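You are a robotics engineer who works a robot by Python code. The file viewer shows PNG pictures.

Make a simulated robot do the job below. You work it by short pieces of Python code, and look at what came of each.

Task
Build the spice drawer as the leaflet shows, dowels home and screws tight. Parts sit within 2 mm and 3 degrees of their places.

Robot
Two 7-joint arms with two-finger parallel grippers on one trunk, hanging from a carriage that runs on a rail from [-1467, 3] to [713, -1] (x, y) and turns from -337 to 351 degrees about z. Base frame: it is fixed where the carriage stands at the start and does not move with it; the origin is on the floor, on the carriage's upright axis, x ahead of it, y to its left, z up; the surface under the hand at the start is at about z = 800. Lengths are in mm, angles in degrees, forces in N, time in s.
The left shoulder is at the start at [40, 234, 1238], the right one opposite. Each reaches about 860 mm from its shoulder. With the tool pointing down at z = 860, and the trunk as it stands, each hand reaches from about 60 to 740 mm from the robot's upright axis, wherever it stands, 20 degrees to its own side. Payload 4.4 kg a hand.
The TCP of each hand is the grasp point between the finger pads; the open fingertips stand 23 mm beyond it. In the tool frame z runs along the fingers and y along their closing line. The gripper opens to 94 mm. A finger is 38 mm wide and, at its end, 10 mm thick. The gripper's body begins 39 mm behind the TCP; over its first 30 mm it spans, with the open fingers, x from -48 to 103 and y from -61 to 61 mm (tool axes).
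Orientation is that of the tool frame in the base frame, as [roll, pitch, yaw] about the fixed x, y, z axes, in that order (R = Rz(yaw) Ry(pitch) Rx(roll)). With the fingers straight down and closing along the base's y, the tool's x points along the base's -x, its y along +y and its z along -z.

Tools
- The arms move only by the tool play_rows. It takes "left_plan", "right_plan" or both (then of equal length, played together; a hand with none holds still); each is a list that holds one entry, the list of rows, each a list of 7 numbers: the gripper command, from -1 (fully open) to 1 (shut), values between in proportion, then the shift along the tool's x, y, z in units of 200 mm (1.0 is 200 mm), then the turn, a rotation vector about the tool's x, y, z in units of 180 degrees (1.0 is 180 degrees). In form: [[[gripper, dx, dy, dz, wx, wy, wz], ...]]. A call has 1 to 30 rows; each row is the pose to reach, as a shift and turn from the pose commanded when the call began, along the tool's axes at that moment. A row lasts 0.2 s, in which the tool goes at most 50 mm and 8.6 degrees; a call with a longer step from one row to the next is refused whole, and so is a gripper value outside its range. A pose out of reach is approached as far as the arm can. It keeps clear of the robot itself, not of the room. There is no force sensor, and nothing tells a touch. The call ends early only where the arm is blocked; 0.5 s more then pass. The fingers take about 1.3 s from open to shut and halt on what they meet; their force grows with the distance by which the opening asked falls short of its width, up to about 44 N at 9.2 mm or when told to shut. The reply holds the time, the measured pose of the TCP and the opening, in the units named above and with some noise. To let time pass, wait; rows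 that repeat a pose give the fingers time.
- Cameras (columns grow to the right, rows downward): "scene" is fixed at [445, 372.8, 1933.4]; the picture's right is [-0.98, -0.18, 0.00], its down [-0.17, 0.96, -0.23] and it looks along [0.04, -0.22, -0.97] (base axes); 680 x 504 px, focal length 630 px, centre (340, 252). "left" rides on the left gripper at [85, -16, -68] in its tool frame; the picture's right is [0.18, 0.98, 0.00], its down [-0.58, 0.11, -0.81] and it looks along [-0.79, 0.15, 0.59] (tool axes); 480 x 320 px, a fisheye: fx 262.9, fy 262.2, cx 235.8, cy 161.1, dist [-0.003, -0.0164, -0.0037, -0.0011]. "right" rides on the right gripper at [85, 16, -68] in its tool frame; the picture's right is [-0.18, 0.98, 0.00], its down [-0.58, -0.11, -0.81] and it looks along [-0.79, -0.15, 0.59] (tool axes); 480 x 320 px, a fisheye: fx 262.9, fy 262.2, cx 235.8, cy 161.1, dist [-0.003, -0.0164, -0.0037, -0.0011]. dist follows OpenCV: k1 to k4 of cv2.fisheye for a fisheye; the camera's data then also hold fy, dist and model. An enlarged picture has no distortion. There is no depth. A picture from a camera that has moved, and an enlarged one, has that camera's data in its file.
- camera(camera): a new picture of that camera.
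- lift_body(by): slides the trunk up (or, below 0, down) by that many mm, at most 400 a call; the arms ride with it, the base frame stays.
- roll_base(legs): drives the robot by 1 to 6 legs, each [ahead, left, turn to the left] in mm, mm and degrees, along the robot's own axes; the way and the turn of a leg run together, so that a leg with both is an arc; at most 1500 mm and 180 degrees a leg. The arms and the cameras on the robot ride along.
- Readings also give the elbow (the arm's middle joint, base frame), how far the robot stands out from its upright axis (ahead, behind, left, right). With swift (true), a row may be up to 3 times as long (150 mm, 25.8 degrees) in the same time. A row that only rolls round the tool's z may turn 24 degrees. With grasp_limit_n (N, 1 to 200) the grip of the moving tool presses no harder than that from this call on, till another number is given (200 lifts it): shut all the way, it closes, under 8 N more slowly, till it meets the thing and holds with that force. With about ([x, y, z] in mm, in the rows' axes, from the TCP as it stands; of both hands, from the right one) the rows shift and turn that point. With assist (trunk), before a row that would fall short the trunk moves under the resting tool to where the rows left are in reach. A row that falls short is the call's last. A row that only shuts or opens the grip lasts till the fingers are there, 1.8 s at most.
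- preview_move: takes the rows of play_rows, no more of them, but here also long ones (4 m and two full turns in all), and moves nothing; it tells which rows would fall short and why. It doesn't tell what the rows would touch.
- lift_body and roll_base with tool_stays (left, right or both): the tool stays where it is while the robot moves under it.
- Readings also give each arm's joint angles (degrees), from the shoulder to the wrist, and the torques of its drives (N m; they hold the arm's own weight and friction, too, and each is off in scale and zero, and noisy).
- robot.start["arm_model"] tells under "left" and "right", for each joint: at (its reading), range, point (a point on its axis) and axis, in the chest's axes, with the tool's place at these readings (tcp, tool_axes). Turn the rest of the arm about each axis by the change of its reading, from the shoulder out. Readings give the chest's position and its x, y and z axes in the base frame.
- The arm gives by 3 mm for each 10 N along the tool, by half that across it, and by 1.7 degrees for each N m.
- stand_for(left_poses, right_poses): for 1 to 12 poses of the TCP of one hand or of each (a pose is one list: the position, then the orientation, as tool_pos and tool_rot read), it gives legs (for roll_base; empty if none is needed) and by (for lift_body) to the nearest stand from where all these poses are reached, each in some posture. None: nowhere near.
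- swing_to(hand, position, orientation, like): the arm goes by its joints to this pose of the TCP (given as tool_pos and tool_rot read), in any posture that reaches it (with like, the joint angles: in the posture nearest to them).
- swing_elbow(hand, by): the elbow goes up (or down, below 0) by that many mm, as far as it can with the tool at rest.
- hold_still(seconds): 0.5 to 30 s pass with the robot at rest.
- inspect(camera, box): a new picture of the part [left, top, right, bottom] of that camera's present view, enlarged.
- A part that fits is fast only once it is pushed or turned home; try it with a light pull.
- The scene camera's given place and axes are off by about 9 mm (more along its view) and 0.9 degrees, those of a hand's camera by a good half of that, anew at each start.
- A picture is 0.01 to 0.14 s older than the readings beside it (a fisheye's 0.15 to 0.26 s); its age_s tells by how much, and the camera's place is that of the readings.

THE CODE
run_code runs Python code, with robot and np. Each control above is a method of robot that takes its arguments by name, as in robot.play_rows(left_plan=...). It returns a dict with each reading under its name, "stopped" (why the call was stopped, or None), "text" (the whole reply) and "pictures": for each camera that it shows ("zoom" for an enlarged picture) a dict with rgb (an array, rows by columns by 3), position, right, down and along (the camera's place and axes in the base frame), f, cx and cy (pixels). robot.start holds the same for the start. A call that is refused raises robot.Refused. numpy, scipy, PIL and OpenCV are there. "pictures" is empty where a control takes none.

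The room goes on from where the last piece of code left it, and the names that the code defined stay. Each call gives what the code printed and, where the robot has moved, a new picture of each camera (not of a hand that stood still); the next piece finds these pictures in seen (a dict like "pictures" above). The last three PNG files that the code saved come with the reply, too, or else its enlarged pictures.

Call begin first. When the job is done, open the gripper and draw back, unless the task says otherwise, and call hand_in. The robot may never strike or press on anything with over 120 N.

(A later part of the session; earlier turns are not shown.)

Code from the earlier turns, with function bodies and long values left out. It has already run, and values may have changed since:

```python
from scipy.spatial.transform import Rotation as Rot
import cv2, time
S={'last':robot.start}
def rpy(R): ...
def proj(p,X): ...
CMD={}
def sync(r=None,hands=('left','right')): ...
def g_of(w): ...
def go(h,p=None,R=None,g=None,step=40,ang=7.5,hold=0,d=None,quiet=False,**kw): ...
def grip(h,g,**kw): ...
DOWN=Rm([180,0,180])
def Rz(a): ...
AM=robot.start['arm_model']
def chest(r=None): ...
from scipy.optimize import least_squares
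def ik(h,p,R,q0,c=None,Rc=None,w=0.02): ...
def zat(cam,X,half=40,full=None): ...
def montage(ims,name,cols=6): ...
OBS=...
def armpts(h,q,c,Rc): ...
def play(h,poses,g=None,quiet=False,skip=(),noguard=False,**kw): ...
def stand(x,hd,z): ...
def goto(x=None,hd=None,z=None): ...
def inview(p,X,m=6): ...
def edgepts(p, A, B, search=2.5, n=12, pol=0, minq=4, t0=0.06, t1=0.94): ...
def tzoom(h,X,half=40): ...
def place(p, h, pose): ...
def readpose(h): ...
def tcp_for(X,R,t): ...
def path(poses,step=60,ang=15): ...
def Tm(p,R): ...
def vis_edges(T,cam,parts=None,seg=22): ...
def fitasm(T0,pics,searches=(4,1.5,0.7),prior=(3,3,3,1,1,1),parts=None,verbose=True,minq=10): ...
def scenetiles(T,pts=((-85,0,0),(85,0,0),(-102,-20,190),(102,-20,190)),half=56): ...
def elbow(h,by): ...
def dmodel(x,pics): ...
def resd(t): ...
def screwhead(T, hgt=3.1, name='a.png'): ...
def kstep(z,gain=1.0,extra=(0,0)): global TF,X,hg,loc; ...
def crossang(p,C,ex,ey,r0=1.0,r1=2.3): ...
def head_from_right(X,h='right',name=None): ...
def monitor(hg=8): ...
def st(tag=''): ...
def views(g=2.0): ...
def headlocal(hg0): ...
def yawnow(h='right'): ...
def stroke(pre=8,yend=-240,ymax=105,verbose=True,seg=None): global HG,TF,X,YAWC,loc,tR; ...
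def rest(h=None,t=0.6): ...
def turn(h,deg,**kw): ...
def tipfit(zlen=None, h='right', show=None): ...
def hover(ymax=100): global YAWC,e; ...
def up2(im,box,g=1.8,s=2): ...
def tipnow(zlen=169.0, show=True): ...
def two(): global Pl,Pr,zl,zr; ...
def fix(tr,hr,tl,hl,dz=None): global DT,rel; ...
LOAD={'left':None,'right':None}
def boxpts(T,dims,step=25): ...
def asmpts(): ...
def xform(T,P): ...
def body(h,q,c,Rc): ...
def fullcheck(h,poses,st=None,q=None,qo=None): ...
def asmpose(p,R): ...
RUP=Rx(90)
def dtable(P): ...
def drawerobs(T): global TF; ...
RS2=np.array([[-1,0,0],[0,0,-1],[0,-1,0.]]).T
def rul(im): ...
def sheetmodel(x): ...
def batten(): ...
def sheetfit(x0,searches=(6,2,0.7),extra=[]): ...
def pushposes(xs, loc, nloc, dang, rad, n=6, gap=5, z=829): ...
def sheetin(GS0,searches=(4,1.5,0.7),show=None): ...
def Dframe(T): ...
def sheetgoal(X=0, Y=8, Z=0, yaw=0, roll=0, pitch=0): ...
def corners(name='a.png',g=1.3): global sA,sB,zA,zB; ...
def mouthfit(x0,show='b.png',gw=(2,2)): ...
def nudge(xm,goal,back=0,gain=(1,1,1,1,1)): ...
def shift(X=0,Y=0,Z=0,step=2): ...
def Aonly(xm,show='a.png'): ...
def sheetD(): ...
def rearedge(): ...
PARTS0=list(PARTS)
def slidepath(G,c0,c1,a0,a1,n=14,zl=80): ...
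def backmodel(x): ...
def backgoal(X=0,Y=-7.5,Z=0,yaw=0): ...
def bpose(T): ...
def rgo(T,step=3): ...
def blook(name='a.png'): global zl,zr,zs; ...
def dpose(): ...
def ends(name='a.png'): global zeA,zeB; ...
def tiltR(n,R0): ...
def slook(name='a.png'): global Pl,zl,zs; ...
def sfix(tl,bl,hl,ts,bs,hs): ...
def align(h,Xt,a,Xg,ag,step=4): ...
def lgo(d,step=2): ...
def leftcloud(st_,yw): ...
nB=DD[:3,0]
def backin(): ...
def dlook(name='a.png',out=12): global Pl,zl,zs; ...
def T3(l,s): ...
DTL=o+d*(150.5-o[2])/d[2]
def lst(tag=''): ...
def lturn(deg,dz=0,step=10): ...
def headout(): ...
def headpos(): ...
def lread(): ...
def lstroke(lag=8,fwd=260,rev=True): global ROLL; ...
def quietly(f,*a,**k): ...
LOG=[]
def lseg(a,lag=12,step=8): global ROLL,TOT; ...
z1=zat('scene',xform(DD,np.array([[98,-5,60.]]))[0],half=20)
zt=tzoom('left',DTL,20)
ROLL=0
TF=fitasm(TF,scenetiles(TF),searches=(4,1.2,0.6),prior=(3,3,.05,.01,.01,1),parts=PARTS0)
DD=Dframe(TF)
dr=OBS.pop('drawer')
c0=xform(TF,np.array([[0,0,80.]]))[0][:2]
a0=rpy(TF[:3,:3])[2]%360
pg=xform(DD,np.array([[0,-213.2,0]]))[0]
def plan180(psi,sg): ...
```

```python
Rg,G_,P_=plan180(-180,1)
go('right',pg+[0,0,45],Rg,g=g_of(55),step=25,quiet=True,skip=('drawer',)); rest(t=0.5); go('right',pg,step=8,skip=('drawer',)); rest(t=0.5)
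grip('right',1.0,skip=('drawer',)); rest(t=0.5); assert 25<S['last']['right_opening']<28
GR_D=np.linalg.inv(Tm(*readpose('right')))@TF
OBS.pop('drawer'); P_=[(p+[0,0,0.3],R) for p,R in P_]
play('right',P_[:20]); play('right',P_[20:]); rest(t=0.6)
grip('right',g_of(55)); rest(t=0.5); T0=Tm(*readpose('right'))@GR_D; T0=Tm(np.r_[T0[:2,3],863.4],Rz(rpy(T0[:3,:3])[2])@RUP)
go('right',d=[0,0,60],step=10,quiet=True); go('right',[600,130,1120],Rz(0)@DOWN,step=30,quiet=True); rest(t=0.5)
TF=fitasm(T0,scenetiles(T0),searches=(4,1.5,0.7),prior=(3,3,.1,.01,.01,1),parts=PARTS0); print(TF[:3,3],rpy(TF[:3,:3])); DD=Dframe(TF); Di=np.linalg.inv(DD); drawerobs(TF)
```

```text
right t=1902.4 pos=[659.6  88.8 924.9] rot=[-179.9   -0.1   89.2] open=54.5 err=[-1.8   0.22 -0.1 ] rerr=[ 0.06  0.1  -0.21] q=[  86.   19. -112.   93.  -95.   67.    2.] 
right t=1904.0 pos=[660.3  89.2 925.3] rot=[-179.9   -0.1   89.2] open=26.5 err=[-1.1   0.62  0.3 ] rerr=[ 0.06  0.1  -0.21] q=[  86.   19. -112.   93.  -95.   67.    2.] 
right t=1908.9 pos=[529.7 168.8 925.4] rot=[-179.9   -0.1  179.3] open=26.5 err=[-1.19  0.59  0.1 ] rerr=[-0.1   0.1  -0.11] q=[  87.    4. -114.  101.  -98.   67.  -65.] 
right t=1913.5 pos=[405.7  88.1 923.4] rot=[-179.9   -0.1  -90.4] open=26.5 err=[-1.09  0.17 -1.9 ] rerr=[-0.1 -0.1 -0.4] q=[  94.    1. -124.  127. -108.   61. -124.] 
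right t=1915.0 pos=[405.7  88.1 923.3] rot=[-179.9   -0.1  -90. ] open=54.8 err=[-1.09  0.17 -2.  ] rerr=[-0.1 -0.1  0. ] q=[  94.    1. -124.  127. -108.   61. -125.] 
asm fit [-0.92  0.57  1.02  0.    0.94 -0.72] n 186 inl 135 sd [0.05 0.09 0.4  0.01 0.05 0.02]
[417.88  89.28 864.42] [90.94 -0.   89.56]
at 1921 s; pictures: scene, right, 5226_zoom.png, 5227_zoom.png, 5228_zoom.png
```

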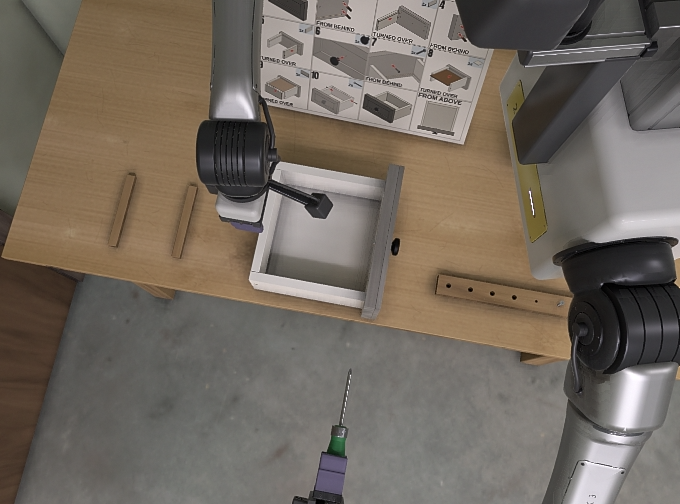

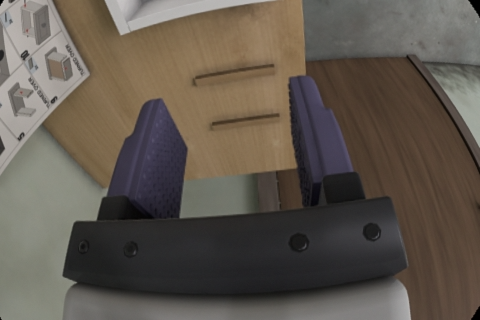

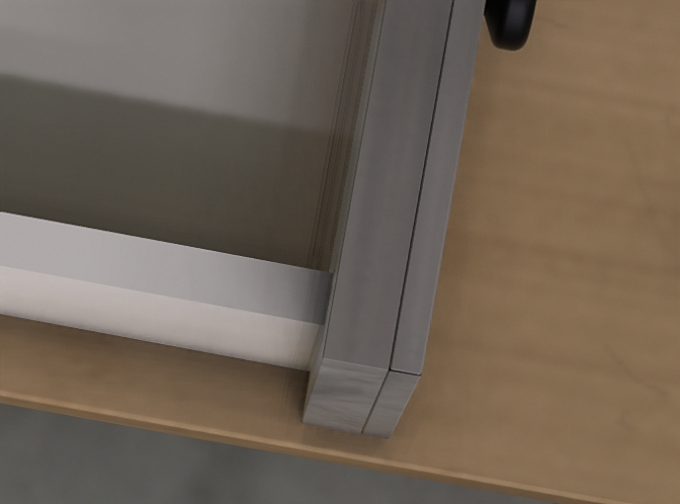

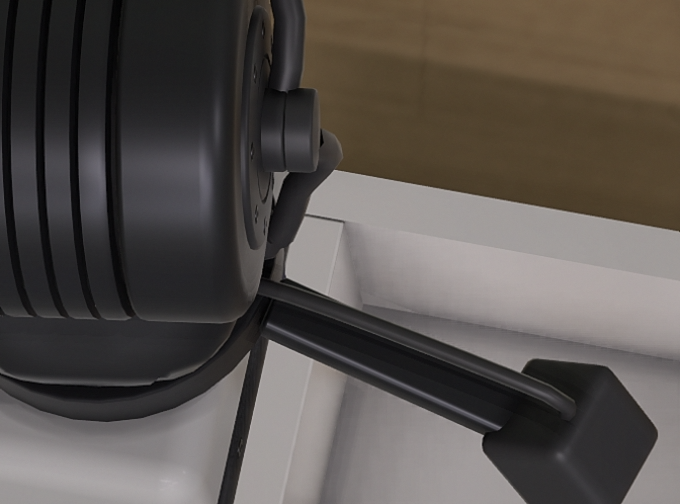

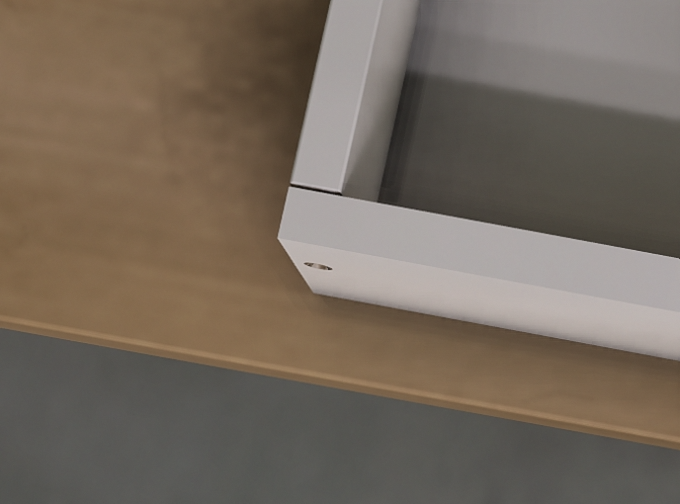

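```python
import inspect as _i
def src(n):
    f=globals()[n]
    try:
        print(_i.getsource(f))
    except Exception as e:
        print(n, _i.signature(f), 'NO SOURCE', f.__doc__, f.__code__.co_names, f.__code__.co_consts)
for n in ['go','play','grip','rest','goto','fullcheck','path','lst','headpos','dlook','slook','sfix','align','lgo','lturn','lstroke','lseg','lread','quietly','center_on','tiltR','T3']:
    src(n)
```

```text
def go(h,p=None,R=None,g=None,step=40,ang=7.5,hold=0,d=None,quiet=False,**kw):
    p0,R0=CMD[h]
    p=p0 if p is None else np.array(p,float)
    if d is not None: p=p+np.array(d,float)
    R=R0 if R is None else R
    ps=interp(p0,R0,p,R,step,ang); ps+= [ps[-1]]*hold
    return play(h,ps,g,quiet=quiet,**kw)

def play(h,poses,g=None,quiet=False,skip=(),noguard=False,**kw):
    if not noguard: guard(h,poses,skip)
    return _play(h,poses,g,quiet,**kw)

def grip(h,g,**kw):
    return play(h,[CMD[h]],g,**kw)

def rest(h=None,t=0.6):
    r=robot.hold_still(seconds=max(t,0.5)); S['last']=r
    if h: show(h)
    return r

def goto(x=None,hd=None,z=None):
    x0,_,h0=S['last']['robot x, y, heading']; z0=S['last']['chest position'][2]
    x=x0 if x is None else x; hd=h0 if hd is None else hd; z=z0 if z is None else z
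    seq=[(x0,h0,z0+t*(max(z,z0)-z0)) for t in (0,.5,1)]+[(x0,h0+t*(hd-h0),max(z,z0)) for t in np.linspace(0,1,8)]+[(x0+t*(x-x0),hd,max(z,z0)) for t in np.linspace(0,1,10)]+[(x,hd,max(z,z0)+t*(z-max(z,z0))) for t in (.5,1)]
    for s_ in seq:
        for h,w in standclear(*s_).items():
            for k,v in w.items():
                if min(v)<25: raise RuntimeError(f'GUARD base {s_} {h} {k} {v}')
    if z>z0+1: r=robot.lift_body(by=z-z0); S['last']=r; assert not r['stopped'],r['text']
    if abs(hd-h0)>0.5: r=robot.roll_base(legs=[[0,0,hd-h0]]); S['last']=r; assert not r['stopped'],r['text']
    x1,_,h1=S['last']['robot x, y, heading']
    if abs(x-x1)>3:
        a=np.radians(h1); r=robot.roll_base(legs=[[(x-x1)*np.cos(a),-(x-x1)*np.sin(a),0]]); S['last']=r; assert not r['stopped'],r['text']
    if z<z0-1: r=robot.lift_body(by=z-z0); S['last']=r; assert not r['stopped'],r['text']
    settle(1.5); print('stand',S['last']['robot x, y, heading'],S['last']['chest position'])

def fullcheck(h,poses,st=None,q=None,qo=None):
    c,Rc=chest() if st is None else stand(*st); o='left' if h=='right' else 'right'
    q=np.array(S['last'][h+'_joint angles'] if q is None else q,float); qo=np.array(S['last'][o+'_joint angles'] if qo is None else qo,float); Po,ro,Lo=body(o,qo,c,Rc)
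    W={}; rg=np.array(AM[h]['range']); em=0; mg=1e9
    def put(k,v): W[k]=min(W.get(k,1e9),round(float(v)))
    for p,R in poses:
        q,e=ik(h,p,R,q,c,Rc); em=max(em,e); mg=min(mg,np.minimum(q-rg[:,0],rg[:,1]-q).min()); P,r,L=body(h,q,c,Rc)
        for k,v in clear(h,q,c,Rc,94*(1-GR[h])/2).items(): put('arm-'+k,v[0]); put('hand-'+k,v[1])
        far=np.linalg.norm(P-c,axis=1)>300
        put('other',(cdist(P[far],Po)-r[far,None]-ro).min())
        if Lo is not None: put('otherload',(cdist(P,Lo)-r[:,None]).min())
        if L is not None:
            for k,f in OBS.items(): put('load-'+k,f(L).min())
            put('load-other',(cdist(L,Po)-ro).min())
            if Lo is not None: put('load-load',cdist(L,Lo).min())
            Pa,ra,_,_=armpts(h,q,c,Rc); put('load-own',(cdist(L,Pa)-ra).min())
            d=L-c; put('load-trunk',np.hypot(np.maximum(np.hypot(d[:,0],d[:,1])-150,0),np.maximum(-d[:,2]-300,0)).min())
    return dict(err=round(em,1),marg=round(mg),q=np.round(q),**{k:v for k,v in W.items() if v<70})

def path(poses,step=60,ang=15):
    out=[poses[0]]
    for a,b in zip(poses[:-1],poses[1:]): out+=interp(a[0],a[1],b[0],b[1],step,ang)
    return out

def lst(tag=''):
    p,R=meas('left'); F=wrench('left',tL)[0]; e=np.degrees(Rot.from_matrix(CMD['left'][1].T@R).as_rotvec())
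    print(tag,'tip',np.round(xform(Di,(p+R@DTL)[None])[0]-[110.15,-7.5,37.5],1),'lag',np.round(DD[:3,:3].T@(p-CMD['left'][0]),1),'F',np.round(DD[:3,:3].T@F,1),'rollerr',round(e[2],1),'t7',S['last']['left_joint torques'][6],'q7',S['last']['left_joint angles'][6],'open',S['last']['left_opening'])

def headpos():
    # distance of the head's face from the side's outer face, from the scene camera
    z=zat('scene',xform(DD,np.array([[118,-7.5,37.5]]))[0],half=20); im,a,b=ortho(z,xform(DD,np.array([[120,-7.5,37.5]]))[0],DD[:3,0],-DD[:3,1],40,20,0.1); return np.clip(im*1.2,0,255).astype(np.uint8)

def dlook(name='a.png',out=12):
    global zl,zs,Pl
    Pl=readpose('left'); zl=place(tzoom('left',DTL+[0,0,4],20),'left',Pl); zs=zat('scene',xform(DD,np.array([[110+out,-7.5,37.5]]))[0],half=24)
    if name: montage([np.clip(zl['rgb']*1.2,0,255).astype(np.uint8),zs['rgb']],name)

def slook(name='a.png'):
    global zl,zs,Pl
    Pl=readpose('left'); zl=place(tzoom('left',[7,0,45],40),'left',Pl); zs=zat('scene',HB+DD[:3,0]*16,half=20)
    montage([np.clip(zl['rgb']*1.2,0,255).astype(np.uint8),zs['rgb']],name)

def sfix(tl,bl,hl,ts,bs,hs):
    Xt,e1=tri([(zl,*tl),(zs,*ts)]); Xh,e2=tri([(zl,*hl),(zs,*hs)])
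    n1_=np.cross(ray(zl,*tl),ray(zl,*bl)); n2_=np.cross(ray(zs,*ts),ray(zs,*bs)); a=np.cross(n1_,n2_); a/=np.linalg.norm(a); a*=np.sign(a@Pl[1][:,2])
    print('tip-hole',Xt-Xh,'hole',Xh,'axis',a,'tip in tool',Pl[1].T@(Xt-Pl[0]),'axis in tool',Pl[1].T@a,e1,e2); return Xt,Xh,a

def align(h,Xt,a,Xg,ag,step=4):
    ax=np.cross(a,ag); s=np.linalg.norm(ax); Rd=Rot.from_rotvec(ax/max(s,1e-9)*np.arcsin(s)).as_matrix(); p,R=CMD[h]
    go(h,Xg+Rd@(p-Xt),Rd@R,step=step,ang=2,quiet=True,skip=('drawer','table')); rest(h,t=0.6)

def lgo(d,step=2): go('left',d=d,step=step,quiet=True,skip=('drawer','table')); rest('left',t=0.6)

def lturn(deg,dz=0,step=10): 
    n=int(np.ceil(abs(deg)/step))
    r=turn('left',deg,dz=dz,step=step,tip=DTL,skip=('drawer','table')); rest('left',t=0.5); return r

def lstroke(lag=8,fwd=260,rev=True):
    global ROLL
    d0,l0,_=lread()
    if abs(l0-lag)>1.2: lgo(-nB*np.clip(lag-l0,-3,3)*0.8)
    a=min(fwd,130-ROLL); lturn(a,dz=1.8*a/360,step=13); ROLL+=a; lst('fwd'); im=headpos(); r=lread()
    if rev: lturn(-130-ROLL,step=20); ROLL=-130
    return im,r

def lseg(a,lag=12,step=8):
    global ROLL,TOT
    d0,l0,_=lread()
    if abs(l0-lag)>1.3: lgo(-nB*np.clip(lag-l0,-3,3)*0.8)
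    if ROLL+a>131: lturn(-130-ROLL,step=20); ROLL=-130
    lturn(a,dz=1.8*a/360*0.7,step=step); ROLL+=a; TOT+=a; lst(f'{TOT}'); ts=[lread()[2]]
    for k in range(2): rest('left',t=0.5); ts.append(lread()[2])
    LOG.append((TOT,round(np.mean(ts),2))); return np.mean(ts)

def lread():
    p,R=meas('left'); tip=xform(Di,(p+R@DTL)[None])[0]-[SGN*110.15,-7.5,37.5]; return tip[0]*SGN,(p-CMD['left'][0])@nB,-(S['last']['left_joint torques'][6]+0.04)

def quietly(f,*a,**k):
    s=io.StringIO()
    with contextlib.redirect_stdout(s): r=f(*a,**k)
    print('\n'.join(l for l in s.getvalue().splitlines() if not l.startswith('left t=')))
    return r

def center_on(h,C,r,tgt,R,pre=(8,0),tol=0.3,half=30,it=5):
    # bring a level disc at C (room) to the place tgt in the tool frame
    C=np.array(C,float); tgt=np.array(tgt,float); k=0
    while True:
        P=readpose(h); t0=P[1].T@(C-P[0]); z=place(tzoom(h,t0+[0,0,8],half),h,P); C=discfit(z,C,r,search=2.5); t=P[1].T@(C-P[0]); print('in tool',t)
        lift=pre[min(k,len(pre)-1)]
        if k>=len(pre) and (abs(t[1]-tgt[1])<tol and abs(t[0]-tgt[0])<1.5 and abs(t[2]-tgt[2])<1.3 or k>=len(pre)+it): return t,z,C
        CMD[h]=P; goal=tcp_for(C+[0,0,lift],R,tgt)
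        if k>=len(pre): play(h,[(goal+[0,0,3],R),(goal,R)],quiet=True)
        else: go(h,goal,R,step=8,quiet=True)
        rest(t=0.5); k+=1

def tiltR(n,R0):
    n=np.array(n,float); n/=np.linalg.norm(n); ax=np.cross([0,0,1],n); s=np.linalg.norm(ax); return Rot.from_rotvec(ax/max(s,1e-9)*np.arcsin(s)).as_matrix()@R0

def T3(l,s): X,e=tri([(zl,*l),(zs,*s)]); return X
at 1921 s; pictures: none, as the robot has not moved
```

```python
r=robot.camera(camera='scene')
from PIL import Image
Image.fromarray(r['pictures']['scene']['rgb']).resize((1360,1008),Image.LANCZOS).save('a.png')
```

```text
at 1921 s; pictures: a.png
```

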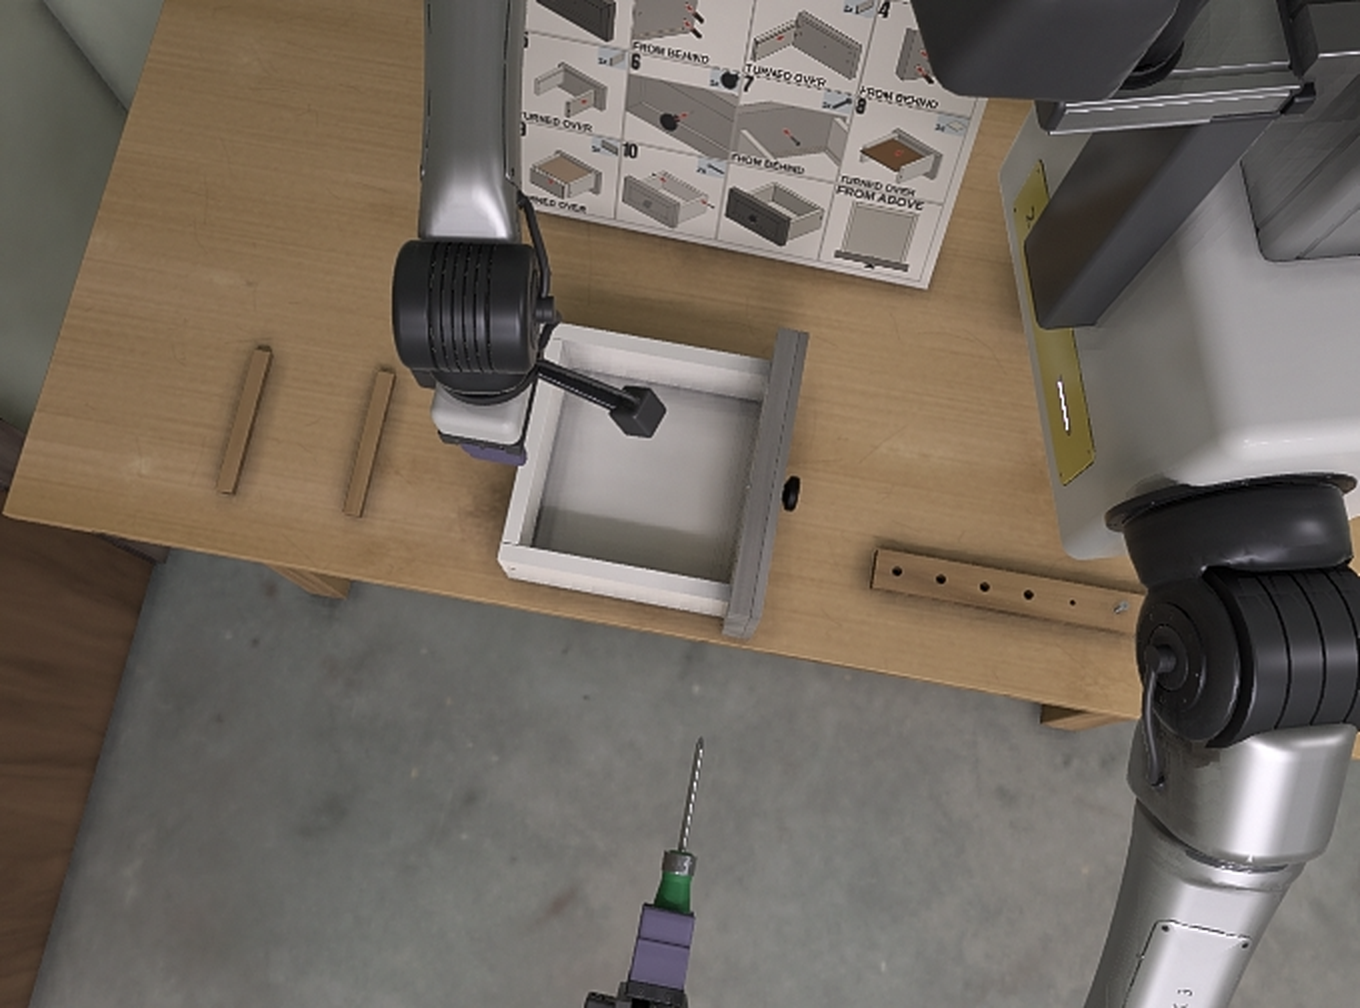

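```python
sync()
_,_,pP,RP=armpts('right',[135,6,-114,78,-92,62,-40],*chest())
print(pP, np.round(RP,2))
print(fullcheck('right',path([CMD['right'],(pP,RP)])))
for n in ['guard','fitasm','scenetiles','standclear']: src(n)
```

```text
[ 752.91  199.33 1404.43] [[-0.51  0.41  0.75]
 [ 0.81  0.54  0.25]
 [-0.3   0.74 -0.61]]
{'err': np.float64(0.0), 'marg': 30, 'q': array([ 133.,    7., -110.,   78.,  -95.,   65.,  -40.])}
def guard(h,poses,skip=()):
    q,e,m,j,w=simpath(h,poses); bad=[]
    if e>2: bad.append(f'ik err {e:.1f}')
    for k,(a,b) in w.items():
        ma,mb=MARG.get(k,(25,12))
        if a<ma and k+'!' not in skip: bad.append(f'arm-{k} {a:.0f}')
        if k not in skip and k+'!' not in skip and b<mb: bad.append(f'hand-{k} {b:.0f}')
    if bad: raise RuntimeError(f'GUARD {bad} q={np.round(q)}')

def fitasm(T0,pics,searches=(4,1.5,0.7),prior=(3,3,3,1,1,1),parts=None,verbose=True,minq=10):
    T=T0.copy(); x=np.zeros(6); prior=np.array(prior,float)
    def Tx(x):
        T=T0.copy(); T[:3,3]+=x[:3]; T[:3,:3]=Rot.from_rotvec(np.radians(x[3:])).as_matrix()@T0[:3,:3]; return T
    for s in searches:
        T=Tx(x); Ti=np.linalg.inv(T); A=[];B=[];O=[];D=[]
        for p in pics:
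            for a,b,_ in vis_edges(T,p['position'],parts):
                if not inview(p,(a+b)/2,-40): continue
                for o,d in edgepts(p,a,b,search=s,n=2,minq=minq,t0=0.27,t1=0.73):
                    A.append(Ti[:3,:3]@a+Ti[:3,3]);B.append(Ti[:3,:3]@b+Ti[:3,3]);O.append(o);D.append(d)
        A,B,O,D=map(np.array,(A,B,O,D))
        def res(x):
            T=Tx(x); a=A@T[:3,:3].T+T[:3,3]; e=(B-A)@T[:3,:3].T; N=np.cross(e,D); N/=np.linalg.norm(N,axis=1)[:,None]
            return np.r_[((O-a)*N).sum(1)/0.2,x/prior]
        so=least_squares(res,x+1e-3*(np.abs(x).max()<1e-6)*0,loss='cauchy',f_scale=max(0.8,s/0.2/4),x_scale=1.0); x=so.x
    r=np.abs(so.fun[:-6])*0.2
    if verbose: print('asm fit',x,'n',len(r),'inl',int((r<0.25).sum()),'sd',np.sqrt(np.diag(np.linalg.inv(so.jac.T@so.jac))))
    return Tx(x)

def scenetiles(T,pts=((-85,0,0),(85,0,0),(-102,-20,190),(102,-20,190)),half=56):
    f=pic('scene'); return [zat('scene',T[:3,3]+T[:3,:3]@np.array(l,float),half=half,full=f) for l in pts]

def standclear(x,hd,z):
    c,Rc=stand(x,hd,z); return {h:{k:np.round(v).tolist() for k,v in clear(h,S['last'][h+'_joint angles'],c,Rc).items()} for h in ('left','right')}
at 1921 s; pictures: none, as the robot has not moved
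```

```python
go('right',pP,RP); rest('right',t=0.6)
T0=Tm([418,89,863.4],Rz(89.6)@RUP)
print(np.round(T0-TF,3))
TF=fitasm(T0,scenetiles(T0),prior=(3,3,.05,.01,.01,1),parts=PARTS0)
TF=fitasm(TF,scenetiles(TF),prior=(3,3,.05,.01,.01,1),parts=PARTS0,searches=(1.5,0.7))
DD=Dframe(TF); Di=inv(DD); drawerobs(TF)
print(np.round(TF,3)); print(np.round(DD,3))
HA=xform(DD,np.array([[-110.15,-7.5,37.5]]))[0]; print('HA',HA)
ends()
```

```text
right t=1923.2 pos=[ 752.4  200.  1406. ] rot=[129.5  17.5 122. ] open=54.8 err=[-0.51  0.67  1.57] rerr=[-0.08 -0.01 -0.31] q=[ 133.    7. -110.   77.  -95.   65.  -40.] 
right t=1923.8 pos=[ 752.5  199.8 1406.1] rot=[129.5  17.6 122.1] open=54.8 err=[-0.41  0.47  1.67] rerr=[-0.17 -0.07 -0.21] q=[ 133.    7. -110.   78.  -95.   65.  -40.] 
[[-0.   -0.02  0.    0.12]
 [ 0.    0.    0.   -0.28]
 [-0.    0.    0.02 -1.02]
 [ 0.    0.    0.    0.  ]]
asm fit [-0.15  0.06  0.02  0.    0.93 -0.02] n 187 inl 140 sd [0.04 0.06 0.07 0.01 0.04 0.02]
asm fit [-0.    0.    0.02  0.    0.    0.  ] n 187 inl 142 sd [0.04 0.05 0.06 0.01 0.01 0.02]
Traceback (most recent call last):
  File "code261", line 6, in <module>
    DD=Dframe(TF); Di=inv(DD); drawerobs(TF)
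                      ^^^
NameError: name 'inv' is not defined
at 1924 s; pictures: scene, right, 5240_zoom.png, 5241_zoom.png, 5242_zoom.png
```

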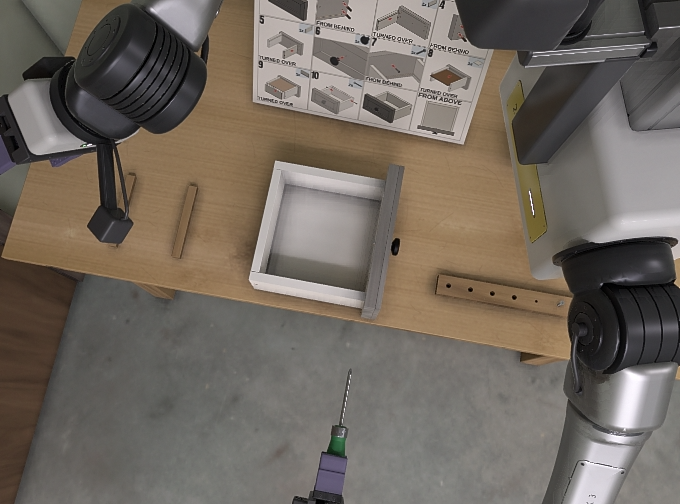

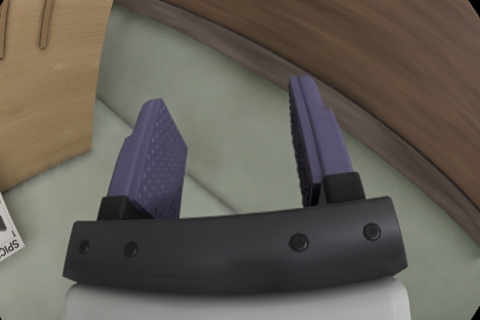

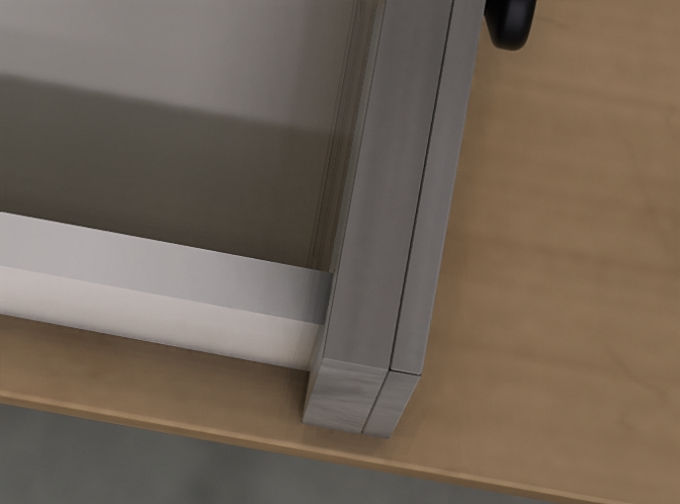

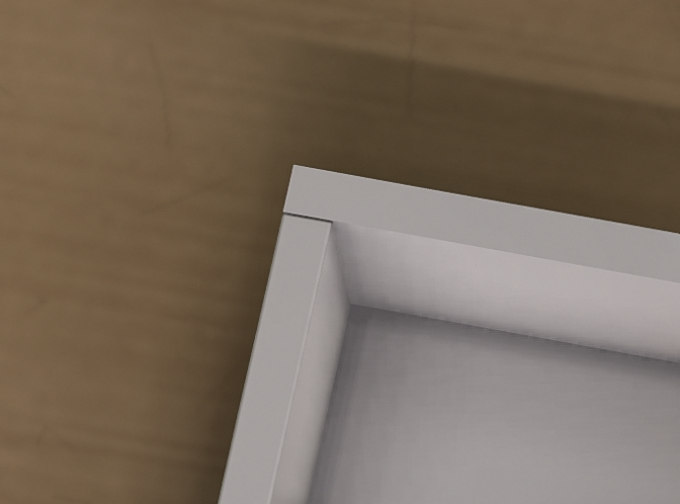

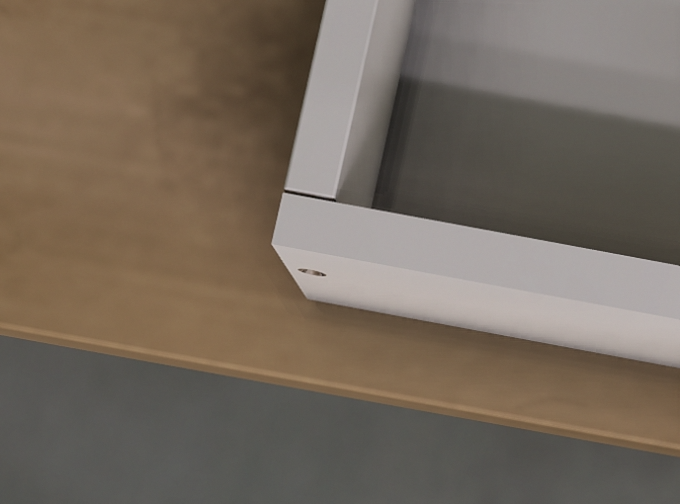

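```python
inv=np.linalg.inv
def fitlev(T0,pics,searches=(3,1.5,0.7),parts=None,free=(0,1,5),minq=10):
    x=np.zeros(len(free))
    def Tx(y):
        x=np.zeros(6); x[list(free)]=y
        T=T0.copy(); T[:3,3]+=x[:3]; T[:3,:3]=Rot.from_rotvec(np.radians(x[3:])).as_matrix()@T0[:3,:3]; return T
    for s in searches:
        T=Tx(x); Ti=inv(T); A=[];B=[];O=[];D=[]
        for p in pics:
            for a,b,_ in vis_edges(T,p['position'],parts):
                if not inview(p,(a+b)/2,-40): continue
                for o,d in edgepts(p,a,b,search=s,n=2,minq=minq,t0=0.27,t1=0.73):
                    A.append(Ti[:3,:3]@a+Ti[:3,3]);B.append(Ti[:3,:3]@b+Ti[:3,3]);O.append(o);D.append(d)
        A,B,O,D=map(np.array,(A,B,O,D))
        def res(x):
            T=Tx(x); a=A@T[:3,:3].T+T[:3,3]; e=(B-A)@T[:3,:3].T; N=np.cross(e,D); N/=np.linalg.norm(N,axis=1)[:,None]
            return ((O-a)*N).sum(1)/0.2
        so=least_squares(res,x,loss='cauchy',f_scale=max(0.8,s/0.2/4),x_scale=1.0); x=so.x
    r=np.abs(so.fun)*0.2
    print('fit',free,x,'n',len(r),'inl',int((r<0.25).sum()),'med',np.median(r))
    return Tx(x)
T0=Tm([418,89,863.4],Rz(89.6)@RUP); tl=scenetiles(T0)
Ta=fitlev(T0,tl,parts=PARTS0); Tb=fitlev(T0,tl,parts=PARTS0,free=(0,1,2,5)); Tc=fitlev(T0,tl,parts=PARTS0,free=(0,1,2,3,4,5))
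ims=[]
for z in tl:
    im=np.ascontiguousarray(z['rgb'].copy())
    for a,b,_ in vis_edges(Ta,z['position'],PARTS0):
        pa=proj(z,a);pb=proj(z,b); m=(np.array(pa)+np.array(pb))/2
        cv2.circle(im,(int(round(m[0]-0.5)),int(round(m[1]-0.5))),1,(255,0,0),-1)
    ims.append(im)
montage(ims,'a.png',cols=2)
print([ (np.round(L[:3,3],1),d) for L,d in PARTS0])
```

```text
fit (0, 1, 5) [1.03 0.19 0.08] n 211 inl 167 med 0.06413885187058099
fit (0, 1, 2, 5) [1.03 0.21 0.02 0.08] n 209 inl 167 med 0.06680560539957625
fit (0, 1, 2, 3, 4, 5) [-0.07  0.4   1.64  0.05  0.97 -0.04] n 194 inl 139 med 0.11120689316268972
[(array([  0. ,   0. , -13.2]), (252.2, 125.6, 26.5)), (array([102.6, -20.3, 100. ]), (200.2, 85.1, 15.0)), (array([-102.6,  -20.3,  100. ]), (200.2, 85.1, 15.0))]
at 1924 s; pictures: a.png
```

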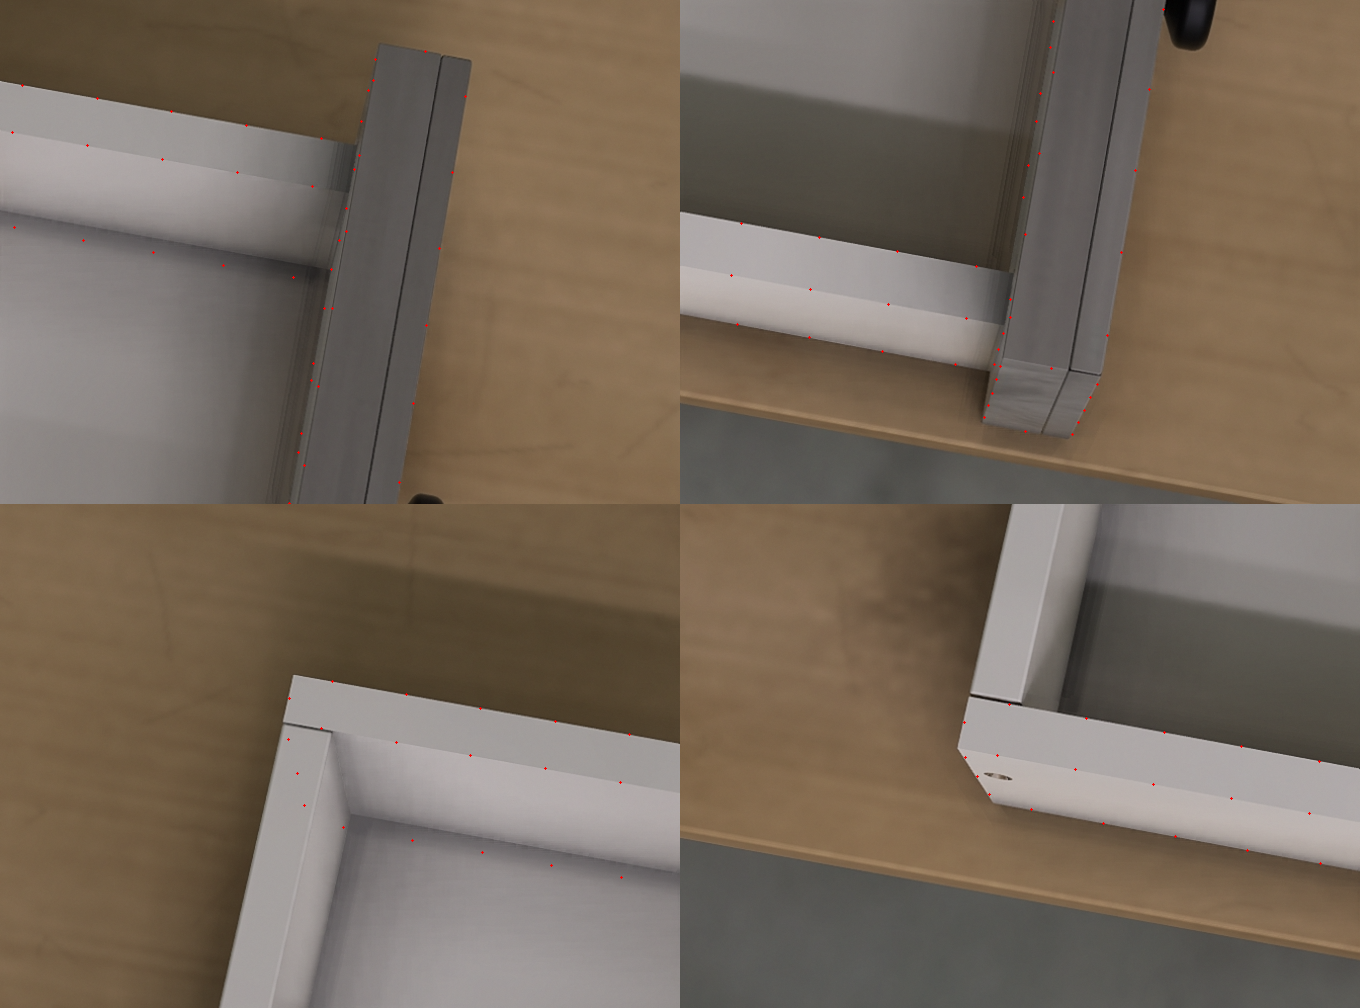

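```python
TF=Ta; DD=Dframe(TF); Di=inv(DD); drawerobs(TF)
HA=xform(DD,np.array([[-110.15,-7.5,37.5]]))[0]; print('HA',HA); print(np.round(DD,3))
ends()
RV=Rz(-90)@DOWN
print(np.round(RS2,2), np.round(RV,2), CMD['left'][0])
ps=path([CMD['left'],(np.array([440,440,1080.]),RS2),(np.array([480,260,1120.]),RV)])
o=fullcheck('left',ps); print(o)
ps2=path([(np.array([150,260,1270.]),RV),(np.array([150,20,1130.]),RV),(np.array([125.3,-157.8,1080.]),RV),(np.array([125.3,-157.8,957.]),RV)])
print(fullcheck('left',ps2,st=(-190,2,1400),q=o['q']))
```

```text
HA [612.13 198.28 850.6 ]
[[ -0.01   1.     0.   619.03]
 [ -1.    -0.01   0.    88.09]
 [  0.     0.     1.   813.1 ]
 [  0.     0.     0.     1.  ]]
B: side end, back rear, back front (np.float64(0.65), np.float64(0.56), np.float64(-13.98))  A: (np.float64(0.62), np.float64(0.6), np.float64(-14.12))
[[-1.  0.  0.]
 [ 0.  0. -1.]
 [ 0. -1.  0.]] [[-0.  1.  0.]
 [ 1.  0.  0.]
 [ 0.  0. -1.]] [428.3 469.6 959.5]
{'err': np.float64(0.2), 'marg': 1, 'q': array([  68.,   41.,  -57.,  132.,   89., -114.,  -20.]), 'load-drawer': 64}
{'err': np.float64(0.1), 'marg': 4, 'q': array([ 46.,  -7., -92.,  85.,  46., -90.,   1.]), 'arm-drivers': 46, 'hand-drivers': -6, 'load-table': 8, 'load-drivers': 0}
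at 1924 s; pictures: a.png
```

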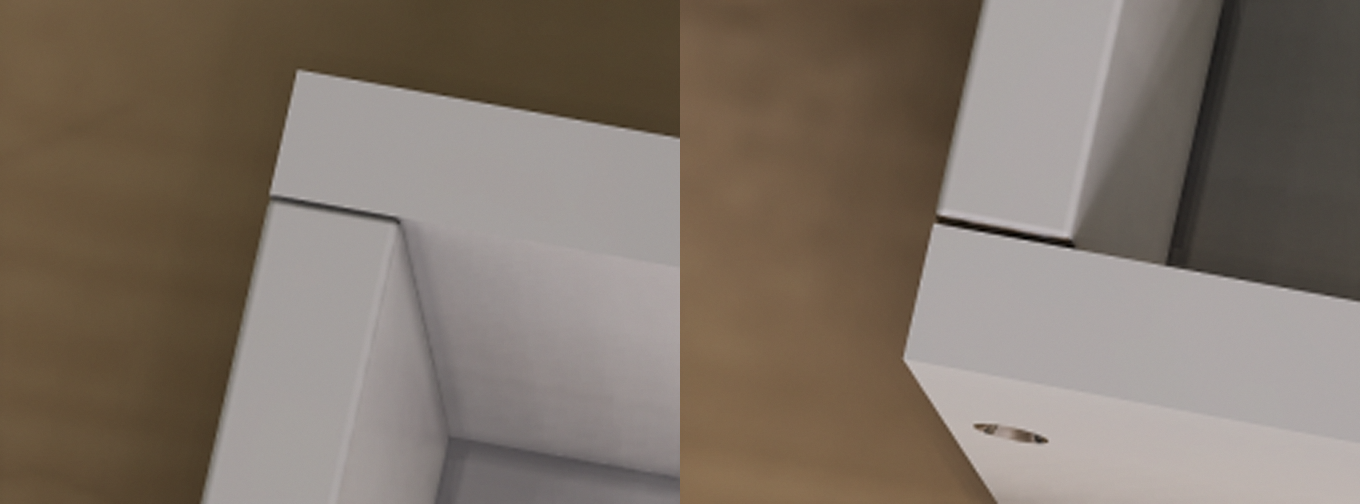

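```python
print(AM['left']['range'])
for pe in ([480,260,1100.],[500,400,1080.],[520,450,1050.],[560,350,1090.],[450,500,1050.]):
  for yw in (-90,-45,0,45):
    Re=Rz(yw)@DOWN; pe=np.array(pe)
    ps=path([CMD['left'],(np.array([440,480,1010.]),RS2),(pe,Re)])
    o=fullcheck('left',ps)
    # after the stand change the tool rides along
    c0,Rc0=chest(); c1,Rc1=stand(-190,2,1400); p1=c1+Rc1@Rc0.T@(pe-c0); R1=Rc1@Rc0.T@Re
    ps2=path([(p1,R1),(np.array([150,20,1130.]),RV),(np.array([125.3,-157.8,1080.]),RV),(np.array([125.3,-157.8,957.]),RV)])
    print(pe,yw,o,'|',fullcheck('left',ps2,st=(-190,2,1400),q=o['q']))
```

```text
[[-66.0, 170.0], [-23.0, 147.0], [-147.0, 147.0], [2.0, 144.0], [-164.0, 164.0], [-115.0, 115.0], [-172.0, 172.0]]
[ 480.  260. 1100.] -90 {'err': np.float64(0.2), 'marg': 1, 'q': array([  64.,   41.,  -57.,  132.,   85., -114.,  -21.]), 'load-drawer': 55} | {'err': np.float64(0.2), 'marg': 1, 'q': array([ 45.,  -7., -91.,  85.,  45., -90.,   0.]), 'arm-drivers': 46, 'hand-drivers': -6, 'load-table': 8, 'load-drivers': 0}
[ 480.  260. 1100.] -45 {'err': np.float64(0.2), 'marg': 1, 'q': array([  64.,   41.,  -57.,  132.,   85., -114.,   24.]), 'load-drawer': 54} | {'err': np.float64(0.2), 'marg': 1, 'q': array([ 47.,  -7., -94.,  85.,  47., -89.,   2.]), 'arm-drivers': 46, 'hand-drivers': -6, 'load-table': 8, 'load-drivers': 0}
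[ 480.  260. 1100.] 0 {'err': np.float64(0.2), 'marg': 1, 'q': array([  64.,   41.,  -57.,  132.,   85., -114.,   69.]), 'load-drawer': 64} | {'err': np.float64(0.2), 'marg': 1, 'q': array([ 49.,  -7., -96.,  85.,  50., -87.,   3.]), 'arm-drivers': 46, 'hand-drivers': -6, 'load-table': 8, 'load-drivers': 0}
[ 480.  260. 1100.] 45 {'err': np.float64(0.2), 'marg': 1, 'q': array([  64.,   41.,  -57.,  132.,   85., -114.,  114.])} | {'err': np.float64(0.2), 'marg': 1, 'q': array([ 51.,  -7., -98.,  85.,  52., -85.,   5.]), 'arm-drivers': 46, 'hand-drivers': -6, 'load-table': 8, 'load-drivers': 0}
[ 500.  400. 1080.] -90 {'err': np.float64(0.2), 'marg': 1, 'q': array([  51.,   54.,  -41.,  121.,   78., -114.,  -50.])} | {'err': np.float64(0.2), 'marg': 1, 'q': array([ 42.,  -7., -88.,  85.,  42., -93.,  -2.]), 'arm-drivers': 46, 'hand-drivers': -6, 'load-table': 8, 'load-drivers': 0}
[ 500.  400. 1080.] -45 {'err': np.float64(0.2), 'marg': 1, 'q': array([  51.,   54.,  -41.,  121.,   78., -114.,   -5.])} | {'err': np.float64(0.2), 'marg': 1, 'q': array([ 43.,  -7., -89.,  85.,  43., -92.,  -2.]), 'arm-drivers': 46, 'hand-drivers': -6, 'load-table': 8, 'load-drivers': 0}
[ 500.  400. 1080.] 0 {'err': np.float64(0.2), 'marg': 4, 'q': array([  54.,   56.,  -45.,  121.,   80., -111.,   41.])} | {'err': np.float64(0.0), 'marg': 3, 'q': array([ 45.,  -7., -92.,  85.,  45., -90.,   0.]), 'arm-drivers': 46, 'hand-drivers': -6, 'load-table': 8, 'load-drivers': 0}
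[ 500.  400. 1080.] 45 {'err': np.float64(0.1), 'marg': 5, 'q': array([  55.,   56.,  -47.,  121.,   80., -110.,   86.])} | {'err': np.float64(0.0), 'marg': 5, 'q': array([ 48.,  -7., -95.,  85.,  48., -88.,   3.]), 'arm-drivers': 46, 'hand-drivers': -6, 'load-table': 8, 'load-drivers': 0}
[ 520.  450. 1050.] -90 {'err': np.float64(0.2), 'marg': 1, 'q': array([  48.,   56.,  -41.,  113.,   74., -109.,  -61.])} | {'err': np.float64(0.2), 'marg': 1, 'q': array([ 42.,  -7., -88.,  85.,  42., -93.,  -2.]), 'arm-drivers': 46, 'hand-drivers': -6, 'load-table': 8, 'load-drivers': 0}
[ 520.  450. 1050.] -45 {'err': np.float64(0.0), 'marg': 5, 'q': array([  48.,   56.,  -40.,  113.,   73., -110.,  -16.])} | {'err': np.float64(0.2), 'marg': 1, 'q': array([ 42.,  -7., -88.,  85.,  42., -93.,  -2.]), 'arm-drivers': 46, 'hand-drivers': -6, 'load-table': 8, 'load-drivers': 0}
[ 520.  450. 1050.] 0 {'err': np.float64(0.1), 'marg': 8, 'q': array([  51.,   58.,  -45.,  113.,   75., -107.,   29.])} | {'err': np.float64(0.0), 'marg': 4, 'q': array([ 44.,  -7., -91.,  85.,  45., -91.,  -0.]), 'arm-drivers': 46, 'hand-drivers': -6, 'load-table': 8, 'load-drivers': 0}
[ 520.  450. 1050.] 45 {'err': np.float64(0.2), 'marg': 9, 'q': array([  53.,   58.,  -47.,  113.,   76., -106.,   75.])} | {'err': np.float64(0.0), 'marg': 7, 'q': array([ 48.,  -7., -94.,  85.,  48., -88.,   2.]), 'arm-drivers': 46, 'hand-drivers': -6, 'load-table': 8, 'load-drivers': 0}
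[ 560.  350. 1090.] -90 {'err': np.float64(0.2), 'marg': 1, 'q': array([  61.,   44.,  -51.,  113.,   77., -114.,  -46.])} | {'err': np.float64(0.2), 'marg': 1, 'q': array([ 42.,  -7., -88.,  85.,  42., -93.,  -2.]), 'arm-drivers': 46, 'hand-drivers': -6, 'load-table': 8, 'load-drivers': 0}
[ 560.  350. 1090.] -45 {'err': np.float64(0.2), 'marg': 1, 'q': array([  61.,   44.,  -51.,  113.,   77., -114.,   -1.])} | {'err': np.float64(0.2), 'marg': 1, 'q': array([ 44.,  -7., -90.,  85.,  44., -91.,  -1.]), 'arm-drivers': 46, 'hand-drivers': -6, 'load-table': 8, 'load-drivers': 0}
[ 560.  350. 1090.] 0 {'err': np.float64(0.2), 'marg': 2, 'q': array([  63.,   44.,  -53.,  113.,   78., -113.,   45.])} | {'err': np.float64(0.0), 'marg': 2, 'q': array([ 47.,  -7., -94.,  85.,  48., -88.,   2.]), 'arm-drivers': 46, 'hand-drivers': -6, 'load-table': 8, 'load-drivers': 0}
[ 560.  350. 1090.] 45 {'err': np.float64(0.2), 'marg': 4, 'q': array([  64.,   45.,  -55.,  113.,   79., -111.,   90.])} | {'err': np.float64(0.0), 'marg': 4, 'q': array([ 50.,  -7., -97.,  85.,  51., -86.,   4.]), 'arm-drivers': 46, 'hand-drivers': -6, 'load-table': 8, 'load-drivers': 0}
[ 450.  500. 1050.] -90 {'err': np.float64(0.2), 'marg': 1, 'q': array([  35.,   69.,  -30.,  119.,   78., -104.,  -67.])} | {'err': np.float64(0.2), 'marg': 1, 'q': array([ 42.,  -7., -88.,  85.,  42., -93.,  -2.]), 'arm-drivers': 46, 'hand-drivers': -6, 'load-table': 8, 'load-drivers': 0}
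[ 450.  500. 1050.] -45 {'err': np.float64(0.0), 'marg': 11, 'q': array([  34.,   69.,  -29.,  119.,   78., -104.,  -22.])} | {'err': np.float64(0.2), 'marg': 1, 'q': array([ 42.,  -7., -88.,  85.,  42., -93.,  -2.]), 'arm-drivers': 46, 'hand-drivers': -6, 'load-table': 8, 'load-drivers': 0}
[ 450.  500. 1050.] 0 {'err': np.float64(0.1), 'marg': 13, 'q': array([  38.,   71.,  -34.,  119.,   79., -102.,   24.])} | {'err': np.float64(0.2), 'marg': 1, 'q': array([ 43.,  -7., -89.,  85.,  43., -92.,  -2.]), 'arm-drivers': 46, 'hand-drivers': -6, 'load-table': 8, 'load-drivers': 0}
[ 450.  500. 1050.] 45 {'err': np.float64(0.2), 'marg': 14, 'q': array([  38.,   71.,  -35.,  119.,   79., -101.,   69.])} | {'err': np.float64(0.0), 'marg': 2, 'q': array([ 44.,  -7., -91.,  85.,  45., -91.,  -0.]), 'arm-drivers': 46, 'hand-drivers': -6, 'load-table': 8, 'load-drivers': 0}
at 1924 s; pictures: none, as the robot has not moved
```

```python
pe=np.array([520,450,1050.]); Re=Rz(45)@DOWN
go('left',[440,480,1010.],RS2,quiet=True); go('left',pe,Re); rest('left',t=0.5)
goto(-190,2,1400); sync()
p1,R1=CMD['left']; print(p1)
ps2=path([(p1,R1),(np.array([200,300,1120.]),Rz(0)@DOWN),(np.array([150,20,1110.]),RV),(np.array([125.3,-157.8,1080.]),RV),(np.array([125.3,-157.8,1040.]),RV)])
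print(fullcheck('left',ps2))
```

```text
left t=1928.7 pos=[ 519.9  449.6 1051. ] rot=[ 180.     0.4 -135.3] open=26.6 err=[-0.1 -0.4  1. ] rerr=[ 0.28 -0.28 -0.3 ] q=[  53.   59.  -48.  113.   76. -105.   75.] 
left t=1929.2 pos=[ 520.1  449.6 1051. ] rot=[-179.9    0.4 -135.3] open=26.6 err=[ 0.1 -0.4  1. ] rerr=[ 0.21 -0.35 -0.3 ] q=[  53.   59.  -48.  113.   76. -105.   75.] 
stand [-195.2, 0.9, 2.1] [-196.7, 1.2, 1401.7]
[ 257.7  353.7 1206.3]
{'err': np.float64(0.0), 'marg': 10, 'q': array([ 52.,  -7., -88.,  93.,  53., -97.,   5.]), 'hand-drivers': 2, 'load-drivers': 0}
at 1937 s; pictures: scene, right, left
```

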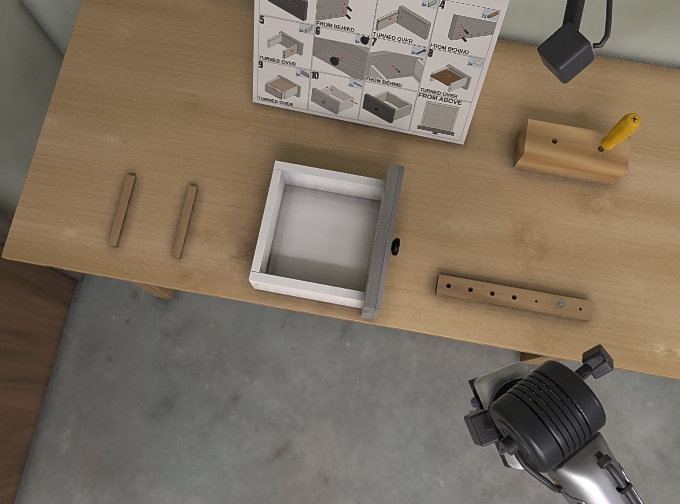

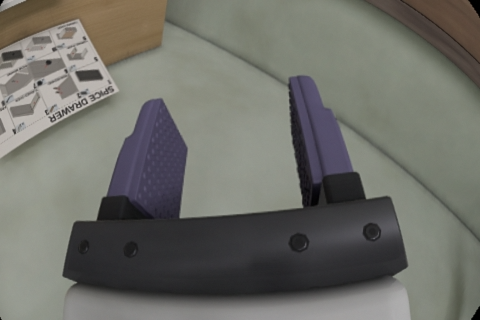

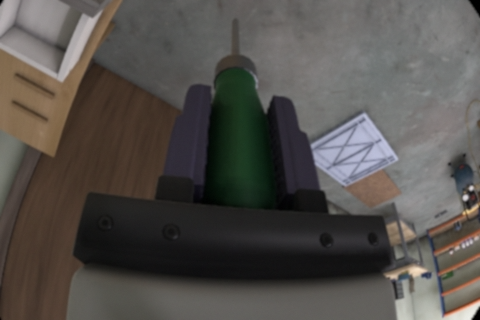

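```python
HDR=np.array([125.3,-157.8,870.])
go('left',[200,300,1120.],Rz(0)@DOWN,quiet=True); go('left',[150,20,1110.],RV,quiet=True)
go('left',tcp_for(HDR+[0,0,60],RV,DTL),RV,quiet=True,skip=('drivers',)); go('left',tcp_for(HDR+[0,0,8],RV,DTL),RV,step=15,quiet=True,skip=('drivers',)); rest('left',t=0.8)
Pl=readpose('left'); zl=place(tzoom('left',DTL+[0,0,4],20),'left',Pl); zs=zat('scene',HDR+[0,0,8],half=24)
print('pred tip',proj(zl,Pl[0]+Pl[1]@DTL),proj(zs,Pl[0]+Pl[1]@DTL),'hole',proj(zl,HDR),proj(zs,HDR))
montage([np.clip(zl['rgb']*1.2,0,255).astype(np.uint8),zs['rgb']],'a.png')
```

```text
left t=1945.6 pos=[ 125.9 -156.6 1030.2] rot=[180.    0.3  90. ] open=26.6 err=[0.16 2.38 1.7 ] rerr=[-0.3 -0.  -0. ] q=[ 56.  -7. -93.  92.  56. -93.   7.] 
pred tip [242. 241.] [346.22 245.89] hole [240.33 210.2 ] [320.73 272.09]
at 1946 s; pictures: scene, left, a.png
```

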